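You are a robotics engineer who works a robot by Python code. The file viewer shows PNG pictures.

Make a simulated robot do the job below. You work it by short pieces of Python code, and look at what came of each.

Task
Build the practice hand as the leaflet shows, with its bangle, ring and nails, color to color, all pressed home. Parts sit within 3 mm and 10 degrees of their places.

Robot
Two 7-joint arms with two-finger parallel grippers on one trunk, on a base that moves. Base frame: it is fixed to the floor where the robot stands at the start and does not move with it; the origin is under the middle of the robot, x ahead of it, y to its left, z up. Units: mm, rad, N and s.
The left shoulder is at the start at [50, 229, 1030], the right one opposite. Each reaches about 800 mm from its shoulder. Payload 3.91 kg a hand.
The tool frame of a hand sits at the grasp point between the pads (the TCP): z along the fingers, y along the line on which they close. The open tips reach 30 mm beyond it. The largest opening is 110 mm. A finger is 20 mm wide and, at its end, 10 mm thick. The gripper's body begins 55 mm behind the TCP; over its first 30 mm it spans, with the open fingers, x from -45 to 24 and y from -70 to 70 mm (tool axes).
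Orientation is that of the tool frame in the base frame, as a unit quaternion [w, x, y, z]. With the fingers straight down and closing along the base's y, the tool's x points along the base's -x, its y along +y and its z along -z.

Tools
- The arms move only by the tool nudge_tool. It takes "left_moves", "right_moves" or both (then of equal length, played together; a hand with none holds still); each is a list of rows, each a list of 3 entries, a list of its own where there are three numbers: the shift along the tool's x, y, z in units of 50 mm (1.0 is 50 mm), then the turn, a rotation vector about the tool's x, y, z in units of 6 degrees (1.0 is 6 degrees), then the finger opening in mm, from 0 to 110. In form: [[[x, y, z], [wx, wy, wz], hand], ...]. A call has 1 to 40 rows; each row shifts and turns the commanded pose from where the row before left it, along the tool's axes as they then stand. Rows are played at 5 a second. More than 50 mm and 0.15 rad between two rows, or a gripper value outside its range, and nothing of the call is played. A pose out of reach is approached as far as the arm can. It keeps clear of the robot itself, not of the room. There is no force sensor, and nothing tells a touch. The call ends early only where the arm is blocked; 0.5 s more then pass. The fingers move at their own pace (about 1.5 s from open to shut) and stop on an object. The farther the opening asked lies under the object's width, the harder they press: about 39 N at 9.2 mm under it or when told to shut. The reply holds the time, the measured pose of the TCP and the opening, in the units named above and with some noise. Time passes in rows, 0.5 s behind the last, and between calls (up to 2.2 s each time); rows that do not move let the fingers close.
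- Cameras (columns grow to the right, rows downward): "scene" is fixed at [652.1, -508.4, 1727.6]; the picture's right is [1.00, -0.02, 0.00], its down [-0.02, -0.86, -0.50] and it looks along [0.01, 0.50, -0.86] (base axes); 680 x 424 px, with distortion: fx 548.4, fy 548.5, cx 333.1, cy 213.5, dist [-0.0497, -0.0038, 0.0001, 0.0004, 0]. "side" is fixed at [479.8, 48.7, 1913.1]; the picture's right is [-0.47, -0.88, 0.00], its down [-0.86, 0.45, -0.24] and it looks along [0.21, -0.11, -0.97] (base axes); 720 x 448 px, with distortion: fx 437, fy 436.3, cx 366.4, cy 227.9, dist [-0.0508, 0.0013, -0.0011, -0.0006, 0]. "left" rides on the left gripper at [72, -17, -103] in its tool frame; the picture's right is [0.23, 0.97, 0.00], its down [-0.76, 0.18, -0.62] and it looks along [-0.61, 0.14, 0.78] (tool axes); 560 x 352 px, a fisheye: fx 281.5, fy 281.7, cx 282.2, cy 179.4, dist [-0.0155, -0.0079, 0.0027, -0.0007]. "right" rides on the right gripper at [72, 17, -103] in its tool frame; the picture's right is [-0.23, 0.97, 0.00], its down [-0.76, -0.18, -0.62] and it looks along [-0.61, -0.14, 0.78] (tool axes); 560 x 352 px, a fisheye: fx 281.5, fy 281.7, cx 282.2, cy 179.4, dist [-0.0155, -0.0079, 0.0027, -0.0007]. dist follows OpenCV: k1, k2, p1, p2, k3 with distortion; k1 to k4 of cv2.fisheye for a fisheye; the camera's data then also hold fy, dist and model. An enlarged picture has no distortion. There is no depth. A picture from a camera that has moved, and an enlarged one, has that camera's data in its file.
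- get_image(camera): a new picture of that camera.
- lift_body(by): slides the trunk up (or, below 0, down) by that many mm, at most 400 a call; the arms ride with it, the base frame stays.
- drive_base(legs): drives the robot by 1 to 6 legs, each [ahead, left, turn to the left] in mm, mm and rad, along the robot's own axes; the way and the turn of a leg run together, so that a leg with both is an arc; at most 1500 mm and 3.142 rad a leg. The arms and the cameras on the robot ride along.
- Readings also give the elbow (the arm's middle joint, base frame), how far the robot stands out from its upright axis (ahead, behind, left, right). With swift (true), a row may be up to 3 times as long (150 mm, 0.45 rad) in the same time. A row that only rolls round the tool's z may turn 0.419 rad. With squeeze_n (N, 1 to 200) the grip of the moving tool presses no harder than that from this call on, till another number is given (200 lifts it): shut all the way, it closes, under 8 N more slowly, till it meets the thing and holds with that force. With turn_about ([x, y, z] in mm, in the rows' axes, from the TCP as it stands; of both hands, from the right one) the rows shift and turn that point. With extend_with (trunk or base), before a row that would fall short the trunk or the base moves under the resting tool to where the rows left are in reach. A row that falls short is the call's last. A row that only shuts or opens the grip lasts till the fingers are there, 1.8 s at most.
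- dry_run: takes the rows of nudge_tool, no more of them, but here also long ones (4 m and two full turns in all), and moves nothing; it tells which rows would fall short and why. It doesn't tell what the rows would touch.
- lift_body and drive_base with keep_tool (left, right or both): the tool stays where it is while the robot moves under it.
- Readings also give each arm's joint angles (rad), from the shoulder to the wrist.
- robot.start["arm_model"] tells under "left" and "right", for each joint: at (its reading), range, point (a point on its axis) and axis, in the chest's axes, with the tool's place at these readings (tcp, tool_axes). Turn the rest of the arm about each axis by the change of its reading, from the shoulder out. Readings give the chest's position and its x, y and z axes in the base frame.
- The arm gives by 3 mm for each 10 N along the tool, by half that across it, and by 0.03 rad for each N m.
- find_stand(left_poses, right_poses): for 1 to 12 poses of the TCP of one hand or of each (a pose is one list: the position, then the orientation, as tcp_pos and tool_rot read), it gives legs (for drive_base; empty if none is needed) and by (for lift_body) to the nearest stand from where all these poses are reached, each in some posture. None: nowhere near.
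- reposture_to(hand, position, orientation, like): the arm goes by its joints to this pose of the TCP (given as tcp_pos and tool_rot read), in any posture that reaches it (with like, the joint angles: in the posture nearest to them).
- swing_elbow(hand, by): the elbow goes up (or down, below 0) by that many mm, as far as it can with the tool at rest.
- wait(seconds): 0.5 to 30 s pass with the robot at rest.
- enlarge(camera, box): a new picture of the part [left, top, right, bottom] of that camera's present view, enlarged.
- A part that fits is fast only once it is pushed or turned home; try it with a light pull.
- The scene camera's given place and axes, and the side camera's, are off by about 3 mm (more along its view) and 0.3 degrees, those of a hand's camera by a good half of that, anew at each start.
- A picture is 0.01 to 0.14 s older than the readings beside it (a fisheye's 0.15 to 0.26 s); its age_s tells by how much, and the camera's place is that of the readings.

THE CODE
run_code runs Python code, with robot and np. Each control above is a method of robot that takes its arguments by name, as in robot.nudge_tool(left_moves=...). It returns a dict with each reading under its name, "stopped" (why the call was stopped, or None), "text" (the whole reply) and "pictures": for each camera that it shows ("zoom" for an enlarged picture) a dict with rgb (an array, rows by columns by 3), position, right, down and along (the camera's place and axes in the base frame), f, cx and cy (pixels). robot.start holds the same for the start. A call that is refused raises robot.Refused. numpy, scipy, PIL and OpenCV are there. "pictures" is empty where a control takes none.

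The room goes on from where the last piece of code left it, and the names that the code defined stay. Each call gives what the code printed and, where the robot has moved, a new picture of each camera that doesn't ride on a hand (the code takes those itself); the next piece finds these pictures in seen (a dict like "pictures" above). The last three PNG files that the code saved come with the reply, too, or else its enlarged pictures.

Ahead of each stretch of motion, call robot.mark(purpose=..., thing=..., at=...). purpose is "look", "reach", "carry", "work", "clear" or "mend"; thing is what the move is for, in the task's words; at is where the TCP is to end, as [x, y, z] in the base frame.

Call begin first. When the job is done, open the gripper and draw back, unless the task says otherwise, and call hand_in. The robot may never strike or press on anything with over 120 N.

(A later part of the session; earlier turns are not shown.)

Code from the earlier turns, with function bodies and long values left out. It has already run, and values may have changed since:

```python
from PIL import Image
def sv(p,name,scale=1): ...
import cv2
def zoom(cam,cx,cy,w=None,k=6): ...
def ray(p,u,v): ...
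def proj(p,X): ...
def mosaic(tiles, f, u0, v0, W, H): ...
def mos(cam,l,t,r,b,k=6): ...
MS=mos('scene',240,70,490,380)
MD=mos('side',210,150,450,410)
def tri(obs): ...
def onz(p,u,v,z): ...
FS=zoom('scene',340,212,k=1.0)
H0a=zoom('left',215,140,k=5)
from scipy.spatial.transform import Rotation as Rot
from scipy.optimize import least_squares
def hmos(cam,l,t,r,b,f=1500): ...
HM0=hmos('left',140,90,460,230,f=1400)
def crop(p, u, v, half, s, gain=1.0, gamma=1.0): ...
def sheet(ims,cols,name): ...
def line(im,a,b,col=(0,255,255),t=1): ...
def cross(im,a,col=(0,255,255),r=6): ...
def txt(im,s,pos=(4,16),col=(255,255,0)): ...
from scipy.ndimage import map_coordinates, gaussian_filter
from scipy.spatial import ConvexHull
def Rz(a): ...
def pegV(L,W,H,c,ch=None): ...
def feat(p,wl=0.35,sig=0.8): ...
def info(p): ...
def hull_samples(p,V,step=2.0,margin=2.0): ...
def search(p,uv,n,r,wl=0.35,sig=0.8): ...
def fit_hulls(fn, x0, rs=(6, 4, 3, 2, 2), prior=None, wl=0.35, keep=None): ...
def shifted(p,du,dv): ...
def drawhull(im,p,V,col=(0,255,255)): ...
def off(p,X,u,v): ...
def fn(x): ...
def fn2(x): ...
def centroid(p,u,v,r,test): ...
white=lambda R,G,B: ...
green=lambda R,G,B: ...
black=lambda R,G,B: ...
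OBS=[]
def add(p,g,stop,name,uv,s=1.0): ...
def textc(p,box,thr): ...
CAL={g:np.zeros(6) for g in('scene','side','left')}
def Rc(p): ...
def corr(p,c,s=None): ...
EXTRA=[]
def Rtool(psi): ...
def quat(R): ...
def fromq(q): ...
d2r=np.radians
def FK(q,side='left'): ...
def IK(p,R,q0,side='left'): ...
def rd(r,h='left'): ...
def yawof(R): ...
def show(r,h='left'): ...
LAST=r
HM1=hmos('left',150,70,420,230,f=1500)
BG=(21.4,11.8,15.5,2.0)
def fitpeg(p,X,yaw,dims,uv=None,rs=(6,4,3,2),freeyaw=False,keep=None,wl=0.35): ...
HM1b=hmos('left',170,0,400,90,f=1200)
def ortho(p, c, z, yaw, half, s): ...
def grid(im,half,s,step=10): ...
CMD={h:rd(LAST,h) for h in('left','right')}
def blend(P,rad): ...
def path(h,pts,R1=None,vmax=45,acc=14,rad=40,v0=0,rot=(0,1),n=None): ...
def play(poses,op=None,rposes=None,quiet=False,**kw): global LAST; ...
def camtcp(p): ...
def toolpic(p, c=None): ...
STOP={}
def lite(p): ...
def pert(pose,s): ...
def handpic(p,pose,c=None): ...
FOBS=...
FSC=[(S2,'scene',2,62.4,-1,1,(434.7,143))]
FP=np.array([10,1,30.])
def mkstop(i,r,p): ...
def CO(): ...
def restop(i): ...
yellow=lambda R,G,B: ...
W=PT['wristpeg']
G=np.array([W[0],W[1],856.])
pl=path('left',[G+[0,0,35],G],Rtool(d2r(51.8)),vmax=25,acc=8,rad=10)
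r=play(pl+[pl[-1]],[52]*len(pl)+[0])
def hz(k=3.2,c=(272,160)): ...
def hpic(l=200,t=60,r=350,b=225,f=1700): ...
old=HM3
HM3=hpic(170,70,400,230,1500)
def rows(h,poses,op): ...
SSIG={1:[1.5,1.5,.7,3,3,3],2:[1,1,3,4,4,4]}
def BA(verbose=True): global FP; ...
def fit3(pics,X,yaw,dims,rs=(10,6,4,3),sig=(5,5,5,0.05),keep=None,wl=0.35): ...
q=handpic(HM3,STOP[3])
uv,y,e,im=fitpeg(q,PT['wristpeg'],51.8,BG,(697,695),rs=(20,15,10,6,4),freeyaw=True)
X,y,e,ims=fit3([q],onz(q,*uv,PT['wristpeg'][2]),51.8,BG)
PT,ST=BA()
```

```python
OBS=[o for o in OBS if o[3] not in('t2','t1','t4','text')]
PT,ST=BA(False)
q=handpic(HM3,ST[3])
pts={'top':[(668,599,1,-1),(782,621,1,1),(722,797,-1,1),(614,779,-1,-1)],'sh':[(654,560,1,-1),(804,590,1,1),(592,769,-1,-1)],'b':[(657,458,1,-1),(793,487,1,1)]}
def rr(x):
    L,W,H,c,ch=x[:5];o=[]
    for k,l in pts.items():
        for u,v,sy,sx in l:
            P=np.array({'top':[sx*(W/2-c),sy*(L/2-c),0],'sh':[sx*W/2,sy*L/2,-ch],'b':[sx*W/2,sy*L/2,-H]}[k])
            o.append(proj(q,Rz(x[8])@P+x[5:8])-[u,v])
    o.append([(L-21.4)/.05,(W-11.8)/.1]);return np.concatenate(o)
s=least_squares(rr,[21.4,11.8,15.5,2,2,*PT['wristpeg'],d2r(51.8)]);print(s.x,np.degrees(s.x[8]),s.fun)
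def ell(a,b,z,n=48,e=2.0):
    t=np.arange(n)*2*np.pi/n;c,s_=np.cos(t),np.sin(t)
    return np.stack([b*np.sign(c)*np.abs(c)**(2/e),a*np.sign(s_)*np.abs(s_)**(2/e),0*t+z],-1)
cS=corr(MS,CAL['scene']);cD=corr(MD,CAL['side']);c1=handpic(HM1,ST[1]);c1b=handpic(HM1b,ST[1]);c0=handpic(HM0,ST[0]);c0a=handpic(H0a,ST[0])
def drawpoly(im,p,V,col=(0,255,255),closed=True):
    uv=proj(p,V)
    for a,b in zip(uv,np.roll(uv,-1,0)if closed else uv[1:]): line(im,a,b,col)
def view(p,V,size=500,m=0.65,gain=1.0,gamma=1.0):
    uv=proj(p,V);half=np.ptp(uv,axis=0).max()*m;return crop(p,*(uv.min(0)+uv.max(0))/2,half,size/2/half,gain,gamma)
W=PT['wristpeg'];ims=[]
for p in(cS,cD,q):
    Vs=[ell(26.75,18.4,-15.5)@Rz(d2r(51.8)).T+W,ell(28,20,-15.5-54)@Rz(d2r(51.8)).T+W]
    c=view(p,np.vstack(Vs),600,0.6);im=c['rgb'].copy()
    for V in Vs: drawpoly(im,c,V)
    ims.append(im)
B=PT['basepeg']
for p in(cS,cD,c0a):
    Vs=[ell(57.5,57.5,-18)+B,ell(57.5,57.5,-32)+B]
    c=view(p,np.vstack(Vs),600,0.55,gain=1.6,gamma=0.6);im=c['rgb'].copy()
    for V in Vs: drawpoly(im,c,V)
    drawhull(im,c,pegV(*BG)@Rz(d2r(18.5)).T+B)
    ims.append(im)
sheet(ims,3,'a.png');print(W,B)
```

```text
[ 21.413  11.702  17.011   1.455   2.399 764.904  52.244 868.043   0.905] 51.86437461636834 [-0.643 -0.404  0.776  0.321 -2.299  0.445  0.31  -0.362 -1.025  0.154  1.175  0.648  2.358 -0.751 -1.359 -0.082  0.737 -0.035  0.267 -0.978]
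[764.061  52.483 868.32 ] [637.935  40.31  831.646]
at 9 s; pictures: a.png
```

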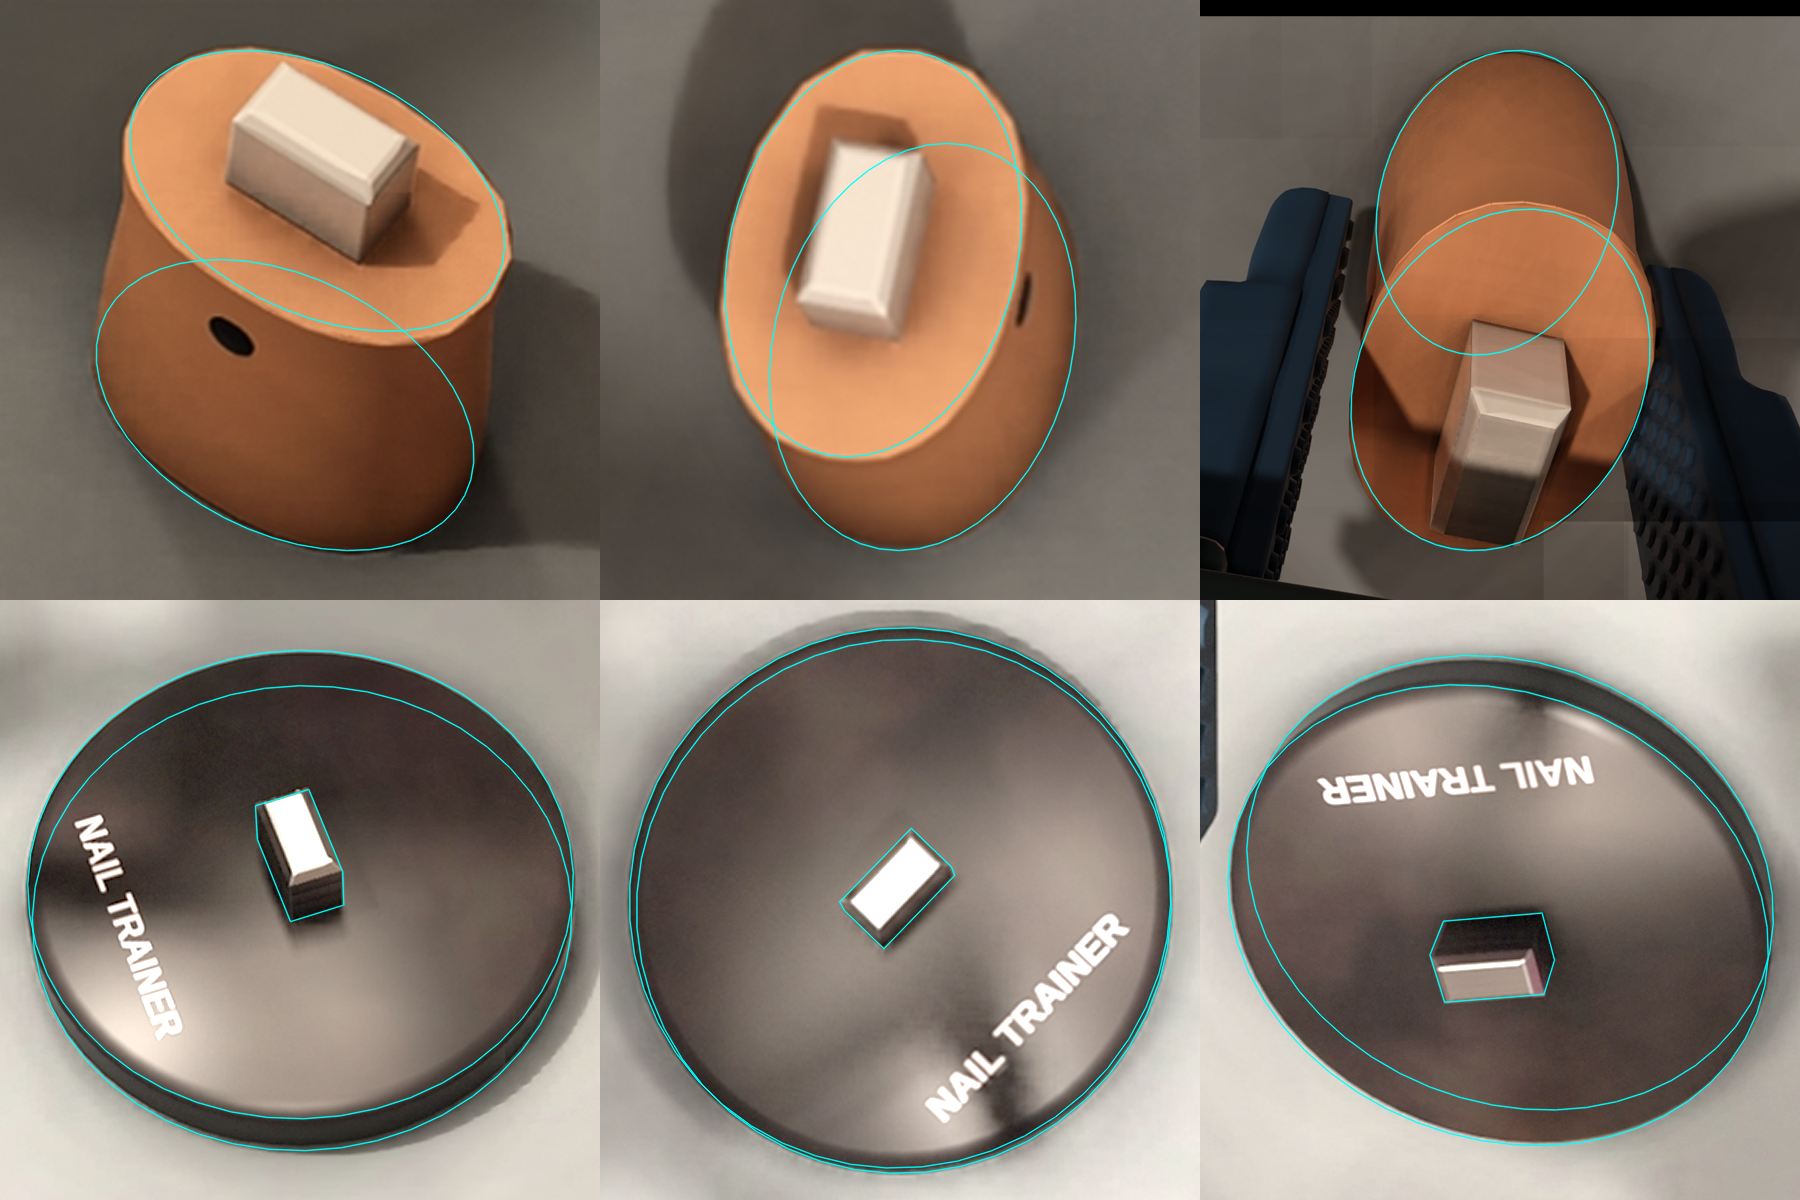

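```python
BG=(21.4,11.75,17,1.5,2.4)
B=PT['basepeg'];R1=Rtool(d2r(18.5));T=np.array([B[0],B[1],896.])+R1@[1.0,0,0]
robot.mark(purpose='carry',thing='wrist of the practice hand',at=list(map(float,T)))
p0=CMD['left'][0]
pl=path('left',[p0+[0,0,52],T+[0,0,10],T],R1,vmax=35,acc=10,rad=[30,20],rot=(0.12,0.85))
r=play(pl+[pl[-1]]*2,0)
HM4=hpic(170,20,400,230,1500);mkstop(4,r,HM4);print(STOP[4][0],yawof(STOP[4][1]),STOP[4][1][:,2]);sv(HM4,'a.png')
def sz(X,k=6):
    uv=proj(corr(FS,CAL['scene']),X);u=333.1+(uv[0]-FS['cx'])*548.4/FS['f'];v=213.5+(uv[1]-FS['cy'])*548.4/FS['f']
    return corr(zoom('scene',u,v,k=k),CAL['scene'])
S4=sz(B+[0,0,20]);sv(crop(S4,340,212,(210,210),3,gain=1.5,gamma=0.8),'b.png')
```

```text
t 11.7 cmd [637.62  41.26 896.  ] meas-cmd [-1.12  0.64 -0.2 ] rot [-4.4  0.7  0.9] open 36.8 stop None
[636.701  41.605 895.811] 18.50330076684698 [ 0.    -0.004 -1.   ]
at 12 s; pictures: scene, side, a.png, b.png
```

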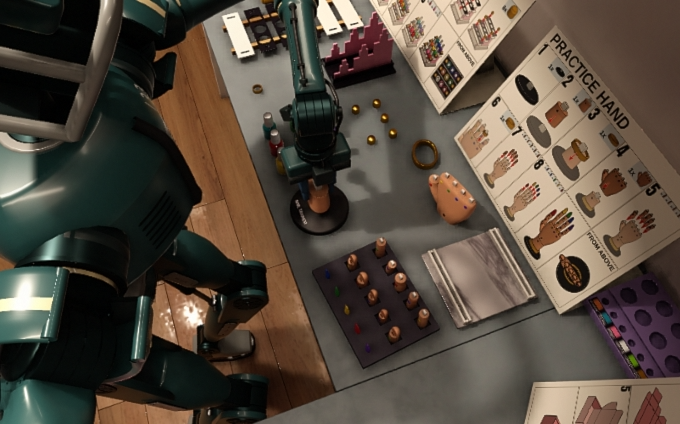

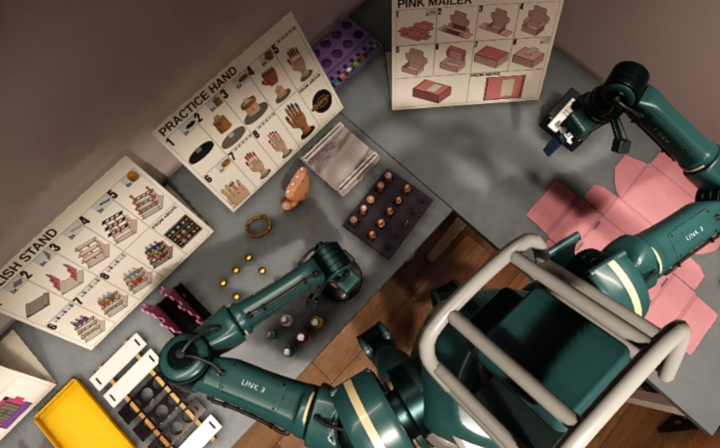

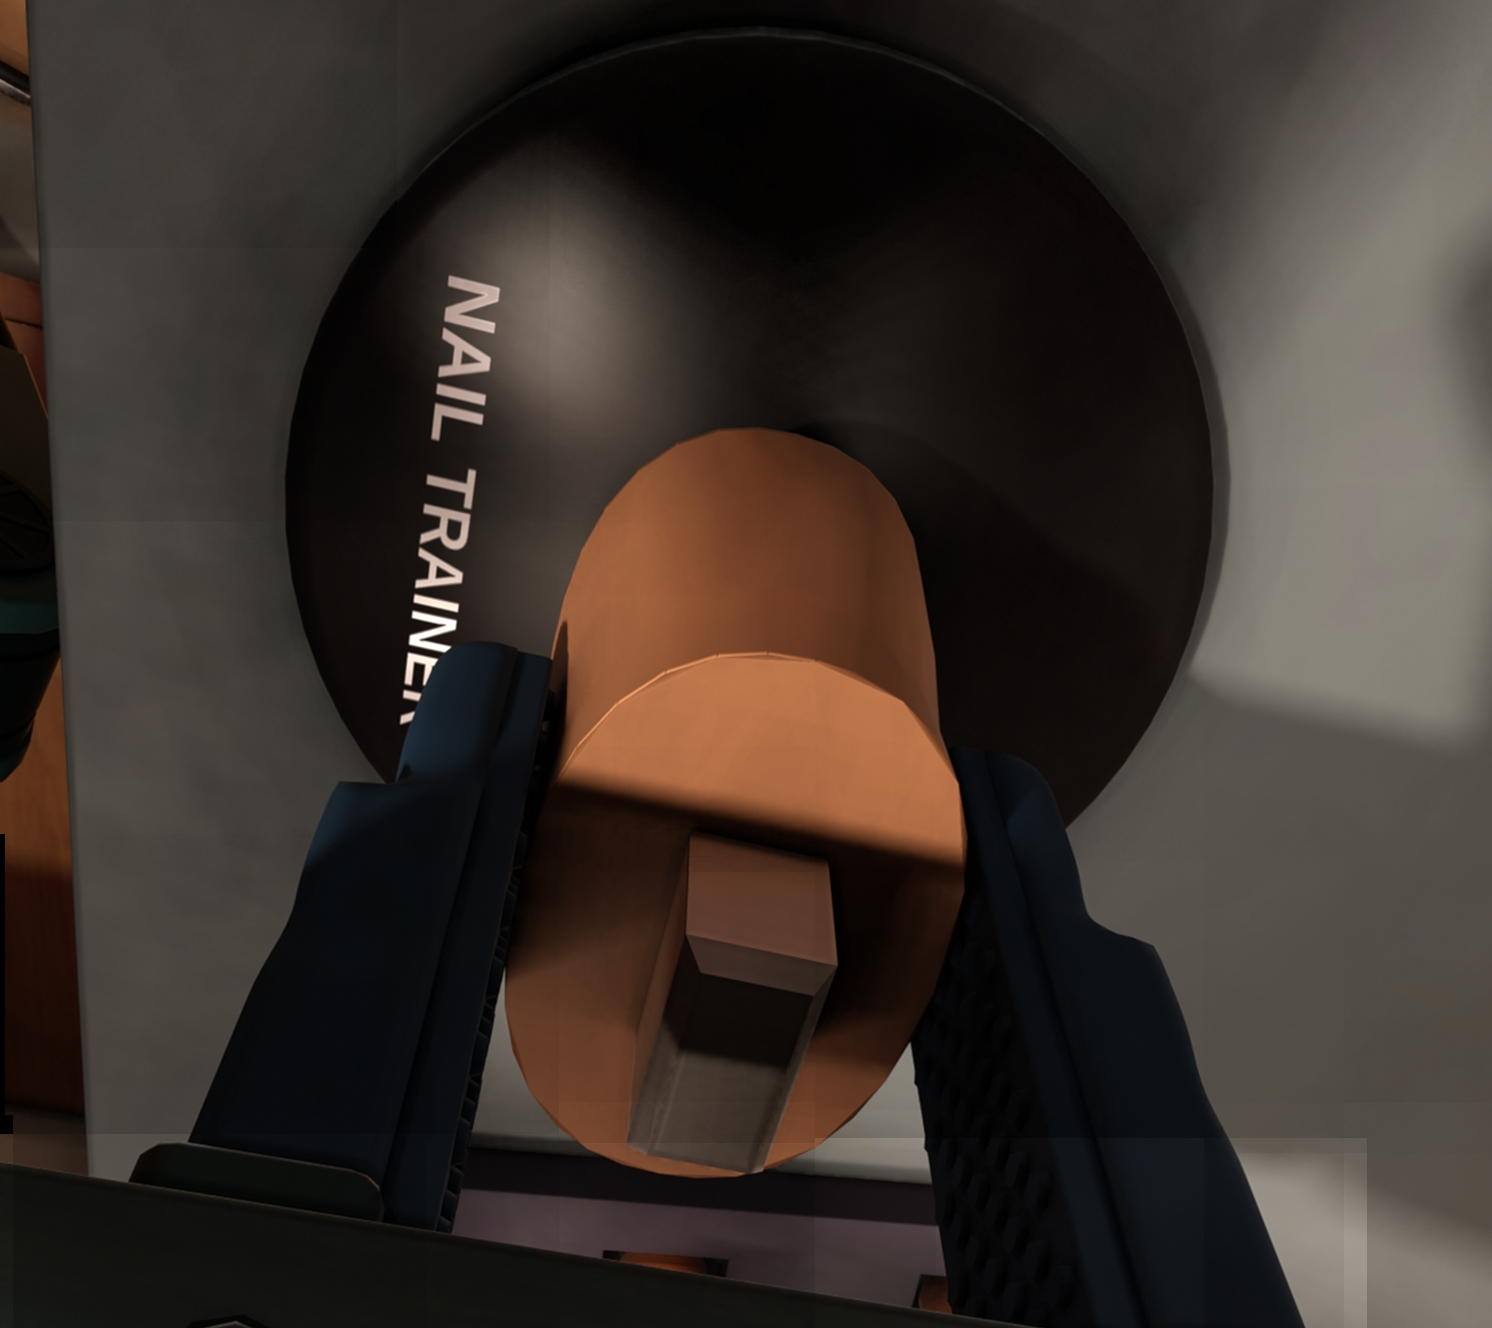

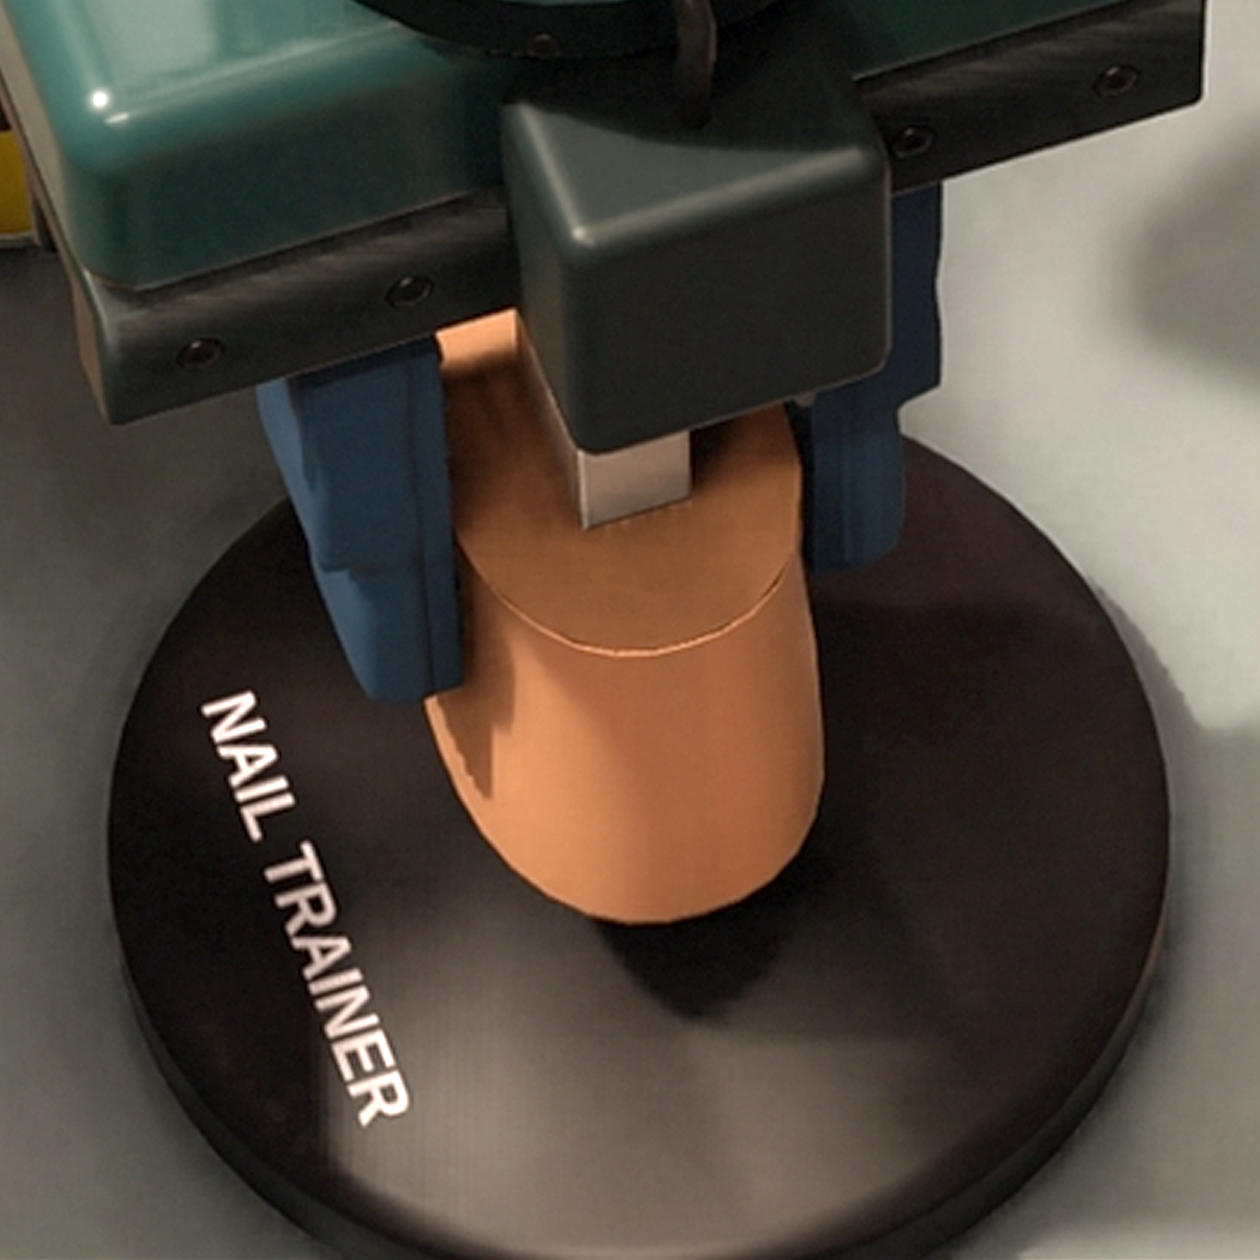

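```python
def tie(name,X,yaw,half,pics,s=8,sig=0.7,chan=2):
    # pics: list of (raw picture, corrected picture, group, stop); the first is the template
    X=np.array(X,float);hx,hy=half
    T=gaussian_filter(ortho(pics[0][1],X,X[2],yaw,half,s)[...,chan].astype(np.float32),2)
    for raw,c,g,st in pics:
        I=gaussian_filter(ortho(c,X,X[2],yaw,(hx+4,hy+4),s)[...,chan].astype(np.float32),2)
        m=cv2.matchTemplate(I,T,cv2.TM_CCOEFF_NORMED);i,j=np.unravel_index(m.argmax(),m.shape)
        di=0.5*(m[i-1,j]-m[i+1,j])/(m[i-1,j]-2*m[i,j]+m[i+1,j]);dj=0.5*(m[i,j-1]-m[i,j+1])/(m[i,j-1]-2*m[i,j]+m[i,j+1])
        d=np.array([-(i+di-4*s)/s,-(j+dj-4*s)/s,0]);print(name,g,st,d[:2],round(float(m.max()),2))
        add(raw,g,st,name,proj(c,X+Rz(d2r(yaw))@d),sig)
    PT[name]=X
c4=handpic(HM4,STOP[4]);pics=[(HM4,c4,'left',4),(MS,cS,'scene',None),(MD,cD,'side',None),(H0a,c0a,'left',0)]
Rb=Rz(d2r(18.5))
tie('txt1',B+Rb@[-37.5,20,-17],18.5,(6,11),pics);tie('txt2',B+Rb@[-37.5,-6,-17],18.5,(6,11),pics)
# finger corners in the scene picture
S4raw=dict(S4);S4raw.update({k:MS[k] for k in('position','right','down','along')})
def s4(u,v): return (130+u/3,2+v/3)
for sx,sy in((-1,-1),(-1,1)): print((proj(S4,STOP[4][0]+STOP[4][1]@[sx*FP[0],sy*(18.4+FP[1]),FP[2]])-[130,2])*3)
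FSC=[(S4raw,'scene',4,36.8,-1,-1,s4(461,687)),(S4raw,'scene',4,36.8,-1,1,s4(815,573))]
FOBS.append((HM4,36.8,1,-1,(553,658)))
EXTRA.append(lambda P,x:np.array([P['txt1'][2]-P['txt2'][2],(P['txt1'][2]-P['basepeg'][2]+17)/3])/0.15)
PT,ST=BA()
for k in('wristpeg','basepeg','txt1','txt2','pix','leafc'): print(k,PT[k])
cS=corr(MS,CAL['scene']);cD=corr(MD,CAL['side']);c4=handpic(HM4,ST[4]);S4=corr(S4raw,CAL['scene']);B=PT['basepeg']
def fnb(x): 
    V=np.vstack([ell(x[3],x[3],0,64),ell(x[3],x[3],-x[4],64)])+x[:3]
    return [(p,V) for p in(cS,cD,c4)]
def hull_samples(p,V,step=2.0,margin=2.0):
    uv=proj(p,V);h=ConvexHull(uv).vertices;out=[]
    for a,b in zip(h,np.roll(h,-1)):
        d=uv[b]-uv[a];L=np.linalg.norm(d);n=np.array([d[1],-d[0]])/max(L,1e-9)
        if L<2*margin+step:
            if len(h)>14: out.append((a,b,0.5,n[0],n[1]))
            continue
        for t in np.linspace(margin/L,1-margin/L,max(1,int((L-2*margin)/step))): out.append((a,b,t,n[0],n[1]))
    return np.array(out)
xb0=np.array([B[0],B[1],B[2]-18.5,57.5,12])
xb,e=fit_hulls(fnb,xb0,rs=(6,4,3),prior=lambda x:(x-xb0)/2,wl=1.0,keep=lambda j,X,uv:(uv[:,1]<770)*1.0 if j==2 else 1.0);print('rim',xb,e)
# wrist in the grip
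pts={'top':[(700,973,1,-1),(813,996,1,1),(753,1173,-1,1),(646,1156,-1,-1)],'sh':[(686,935,1,-1),(837,966,1,1),(627,1146,-1,-1)],'b':[(690,834,1,-1),(828,861,1,1)]}
def rr(x):
    L,W,H,c,ch=BG;o=[]
    for k,l in pts.items():
        for u,v,sy,sx in l:
            P=np.array({'top':[sx*(W/2-c),sy*(L/2-c),0],'sh':[sx*W/2,sy*L/2,-ch],'b':[sx*W/2,sy*L/2,-H]}[k])
            o.append(proj(c4,Rz(x[3])@P+x[:3])-[u,v])
    for u,v,sx in((584,528,-1),(692,498,1)): o.append(3*(proj(S4,Rz(x[3])@[sx*W/2,-L/2,-H]+x[:3])-s4(u,v)))
    return np.concatenate(o)
s=least_squares(rr,[*(ST[4][0]+[0,0,12]),d2r(18.5)]);print('held',s.x[:3],np.degrees(s.x[3]),np.round(s.fun,1),'tcp',ST[4][0],'in tool',ST[4][1].T@(s.x[:3]-ST[4][0]))
ims=[]
for p in(c4,S4):
    Vs=[ell(27,18.4,-17,e=2.15)@Rz(s.x[3]).T+s.x[:3],ell(28,20,-17-52,e=2.15)@Rz(s.x[3]).T+s.x[:3],ell(xb[3],xb[3],0)+xb[:3]]
    c=view(p,np.vstack(Vs),900,0.52,gain=1.5,gamma=0.7);im=c['rgb'].copy()
    for V in Vs: drawpoly(im,c,V)
    ims.append(im)
sheet(ims,2,'a.png');print('text yaw',np.degrees(np.arctan2(*(PT['txt1']-PT['txt2'])[1::-1]))-90)
Image.fromarray(grid(ortho(c4,B,B[2]-17,18.5,60,12),60,12,5)).save('b.png')
```

```text
txt1 left 4 [-0. -0.] 1.0
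txt1 scene None [-1.491 -0.278] 0.91
txt1 side None [-1.413 -0.995] 0.91
txt1 left 0 [-0.873 -1.127] 0.94
txt2 left 4 [-0.001  0.001] 1.0
txt2 scene None [-1.431 -0.164] 0.89
txt2 side None [-1.327 -0.915] 0.93
txt2 left 0 [-0.908 -1.071] 0.94
[469.215 673.632]
[820.565 566.517]
scene [-0.716 -1.257 -3.147  0.747  1.848  2.037] +- [1.755 1.953 1.792 1.943 1.679 1.714]
side [-0.007  0.846  3.426  0.556  0.235  1.23 ] +- [1.984 2.05  1.72  1.886 1.846 1.478]
left [-0.838 -0.682  2.482 -0.773  1.549  0.324] +- [0.259 0.47  0.63  1.633 1.553 0.975]
{0: [-0.1, 0.2, -0.0, 2.0, 0.4, 0.4], 1: [3.0, -0.9, -1.4, -1.6, -1.1, -0.4], 2: [-0.3, 0.2, 2.6, 1.9, -4.7, 0.7], 3: [0.4, 0.3, 0.2, -0.1, 0.1, 0.0], 4: [-0.4, -0.7, 0.0, -0.6, 0.8, 0.3]} finger [ 9.704  0.907 29.721] sd pt [0.537 0.602 0.971]
rms 0.30967004811778714 []
finger res [ 0.4 -0.7 -0.4  0.6 -0.4  0.3 -0.3  0.  -0.1 -0.2  0.2  0.   0.5 -0.6 -0.   0.1 -0.3 -1.3 -0.7  0.2]
wristpeg [764.621  52.736 868.103]
basepeg [638.53   40.622 831.511]
txt1 [595.563  46.583 814.903]
txt2 [603.803  21.974 814.933]
pix [876.259  55.393 897.056]
leafc [927.05  208.994 804.986]
rim [638.642  41.025 810.99   58.      0.514] 0.4307374446217188
held [636.659  39.485 908.415] 18.251416764566972 [-1.   2.   2.1  1.6  0.4  0.4  1.5 -1.2 -1.9  0.5  1.5  0.2  0.1 -1.6 -1.7 -2.2  0.4  0.1 -1.7  1.9  0.1 -0.9] tcp [636.332  40.861 895.822] in tool [ -1.464  -0.155 -12.587]
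text yaw 18.512443396147475
at 12 s; pictures: a.png, b.png
```

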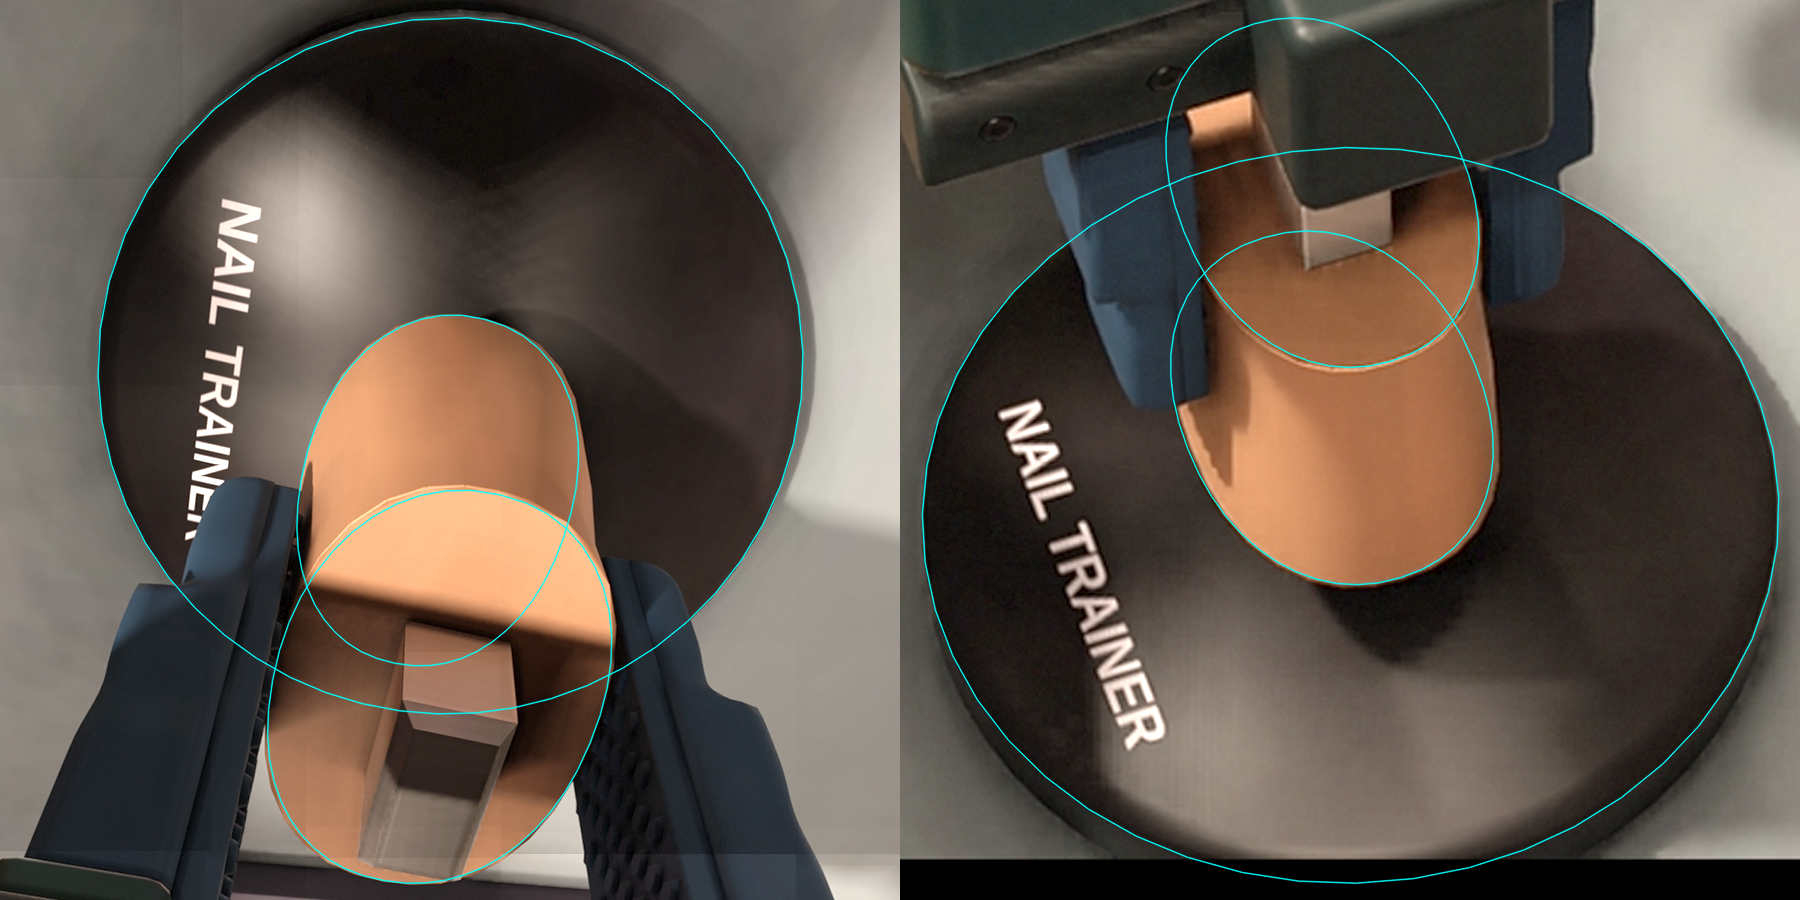

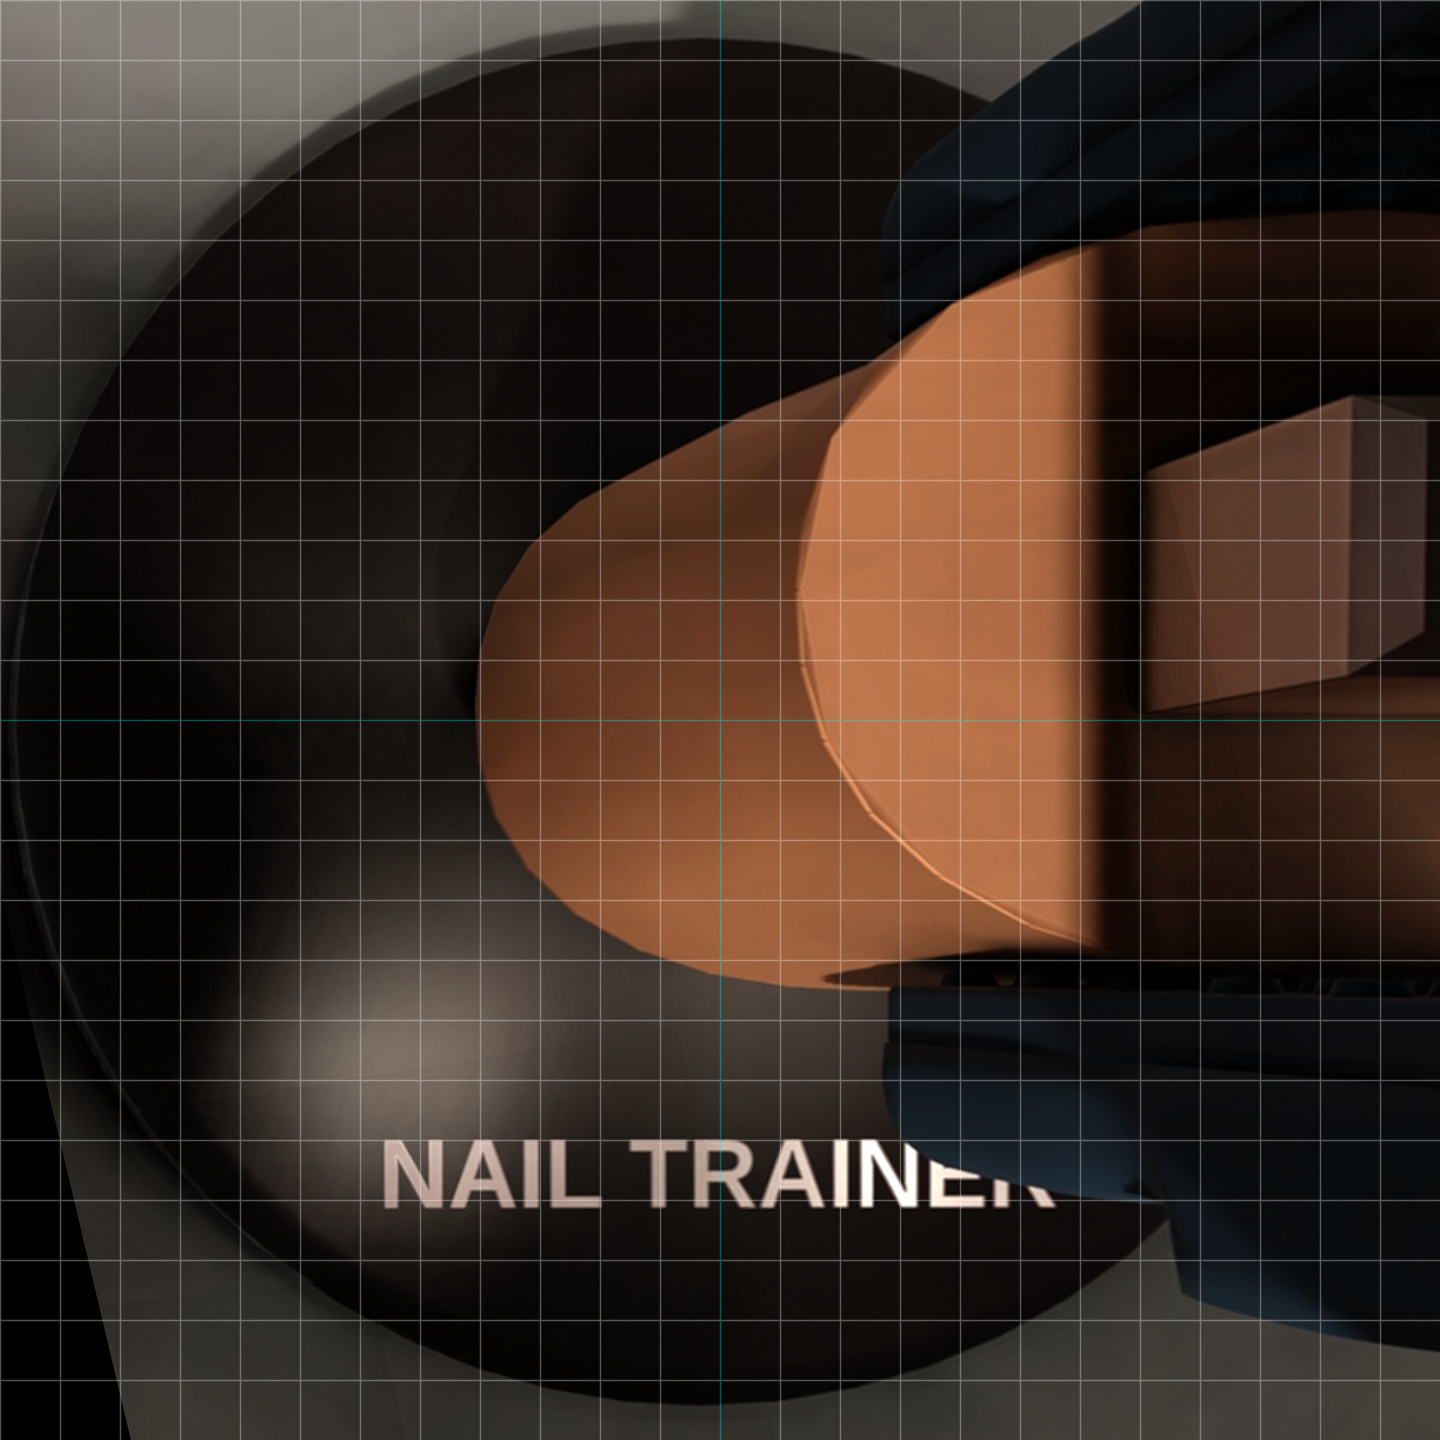

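```python
def relmove(steps,R1=None,op=None,settle=0):
    p0,R0=CMD['left'];R1=R0 if R1 is None else R1
    pl=[(p0+np.array(s,float),R1) for s in steps];pl+=[pl[-1]]*settle
    return play(pl,op)
d=np.array([1.9,1.2,0]);R1=Rz(d2r(0.2))@CMD['left'][1]
robot.mark(purpose='carry',thing='wrist of the practice hand',at=[638.2,42.1,871])
r=relmove([d*0.7+[0,0,-1.5],d+[0,0,-4],d+[0,0,-7],d+[0,0,-9.5],d+[0,0,-12],d+[0,0,-15]],R1)
dz=rd(r)[0][2]-CMD['left'][0][2]
if dz<1.2:
    robot.mark(purpose='work',thing='press the wrist home',at=[638.2,42.1,871])
    r=relmove([[0,0,-3],[0,0,-6],[0,0,-9],[0,0,-11],[0,0,-13],[0,0,-15]],settle=1)
print(r['text'][:200])
HM5=hpic(200,40,380,230,1300);mkstop(5,r,HM5);print(STOP[5][0]);sv(HM5,'a.png')
S5=sz(B+[0,0,10]);sv(crop(S5,340,212,(210,210),2,gain=1.5,gamma=0.8),'b.png')
```

```text
t 13.2 cmd [639.52  42.46 881.  ] meas-cmd [-0.82 -0.46  0.1 ] rot [-4.  -2.1  7.4] open 36.8 stop None
t 14.7 cmd [639.52  42.46 866.  ] meas-cmd [-1.82 -0.76  6.1 ] rot [-2.1  4.   7.4] open 36.8 stop None
clock: 14.7
left_tcp_pos: [637.7, 41.7, 872.1]
left_tool_rot: [-0.001, 0.58, 0.815, -0.002]
left_opening: 36.8
left_joint angles: [1.396, 0.778, -1.831, 2.19, 1.244, -1.337, 0.192]
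left_elbow: [579.1,
[637.403  41.91  872.159]
at 15 s; pictures: scene, side, a.png, b.png
```

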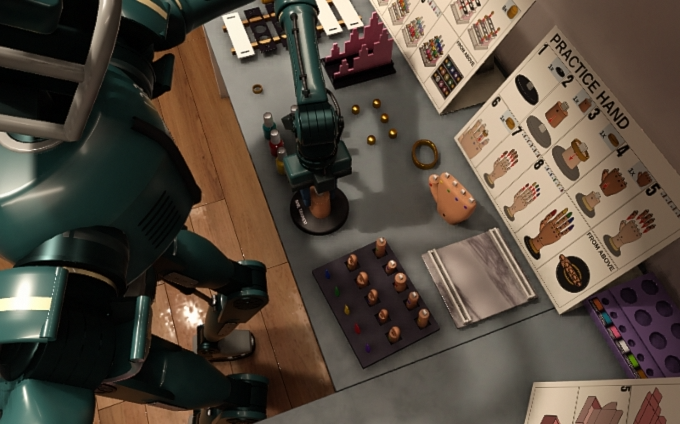

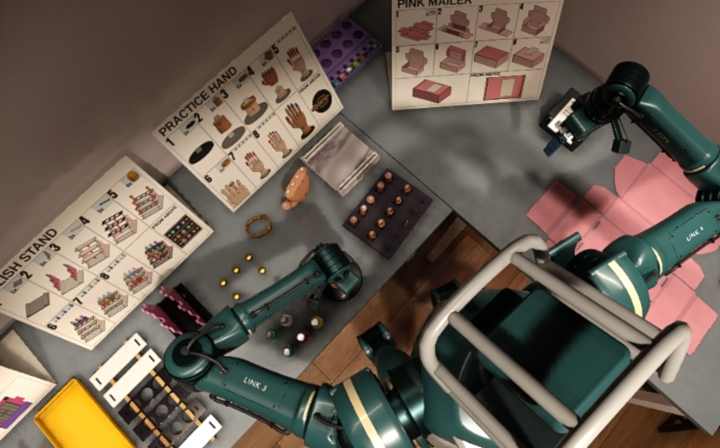

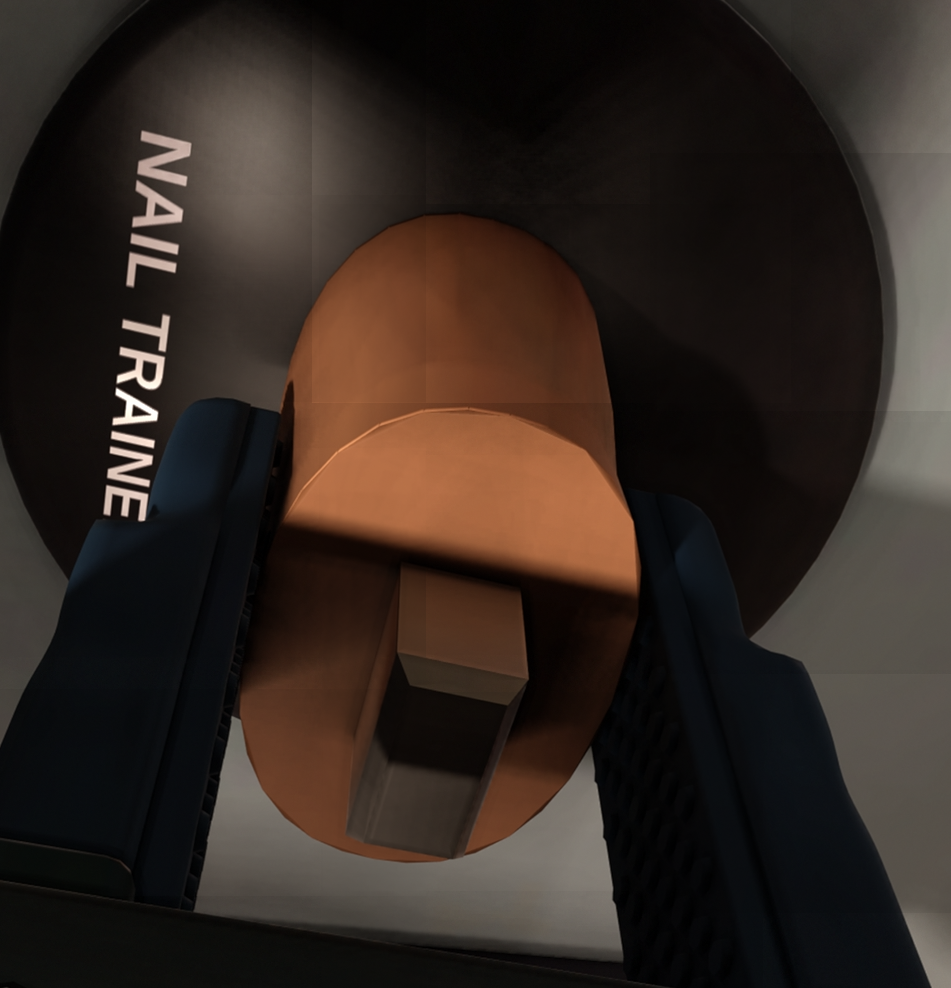

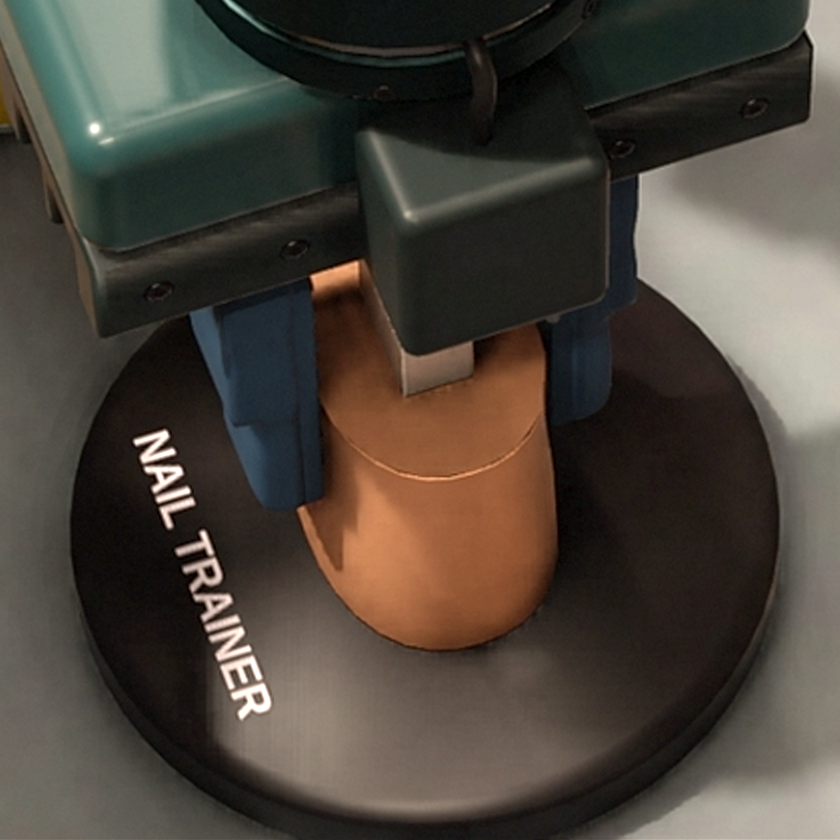

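```python
def textoff(c,z=814.9):
    # shift of the lettering seen in picture c against its calibrated place (part axes)
    X=B+Rb@[-37.5,14,-17];X[2]=z
    T=gaussian_filter(ortho(c4,X,z,18.5,(6,16),8)[...,2].astype(np.float32),2);I=gaussian_filter(ortho(c,X,z,18.5,(12,22),8)[...,2].astype(np.float32),2)
    m=cv2.matchTemplate(I,T,cv2.TM_CCOEFF_NORMED);i,j=np.unravel_index(m.argmax(),m.shape)
    di=0.5*(m[i-1,j]-m[i+1,j])/(m[i-1,j]-2*m[i,j]+m[i+1,j]);dj=0.5*(m[i,j-1]-m[i,j+1])/(m[i,j-1]-2*m[i,j]+m[i,j+1])
    return np.array([-(i+di-48)/8,-(j+dj-48)/8]),round(float(m.max()),2)
print('scene before',textoff(S4),textoff(S5),'hand',textoff(handpic(HM5,STOP[5])))
robot.mark(purpose='work',thing='light pull on the wrist',at=[637.7,41.7,874])
r=relmove([[0,0,4],[0,0,7],[0,0,8.5]],settle=2)
HM6=hpic(200,40,380,230,1300);mkstop(6,r,HM6);print(STOP[6][0])
S6=sz(B+[0,0,10]);print('scene',textoff(S6),'hand (same pose assumed)',textoff(handpic(HM6,STOP[5])))
sheet([HM5['rgb'],HM6['rgb']],2,'a.png');
```

```text
scene before (array([-0.049,  0.134]), 0.89) (array([-0.093,  0.039]), 0.89) hand (array([-1.242, -0.312]), 0.98)
t 15.8 cmd [639.52  42.46 874.5 ] meas-cmd [-1.82 -0.66 -2.4 ] rot [-4.9  3.5  7.4] open 36.8 stop None
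[637.436  41.947 872.131]
scene (array([-0.099,  0.036]), 0.89) hand (same pose assumed) (array([-1.251, -0.299]), 0.97)
at 16 s; pictures: scene, side, a.png
```

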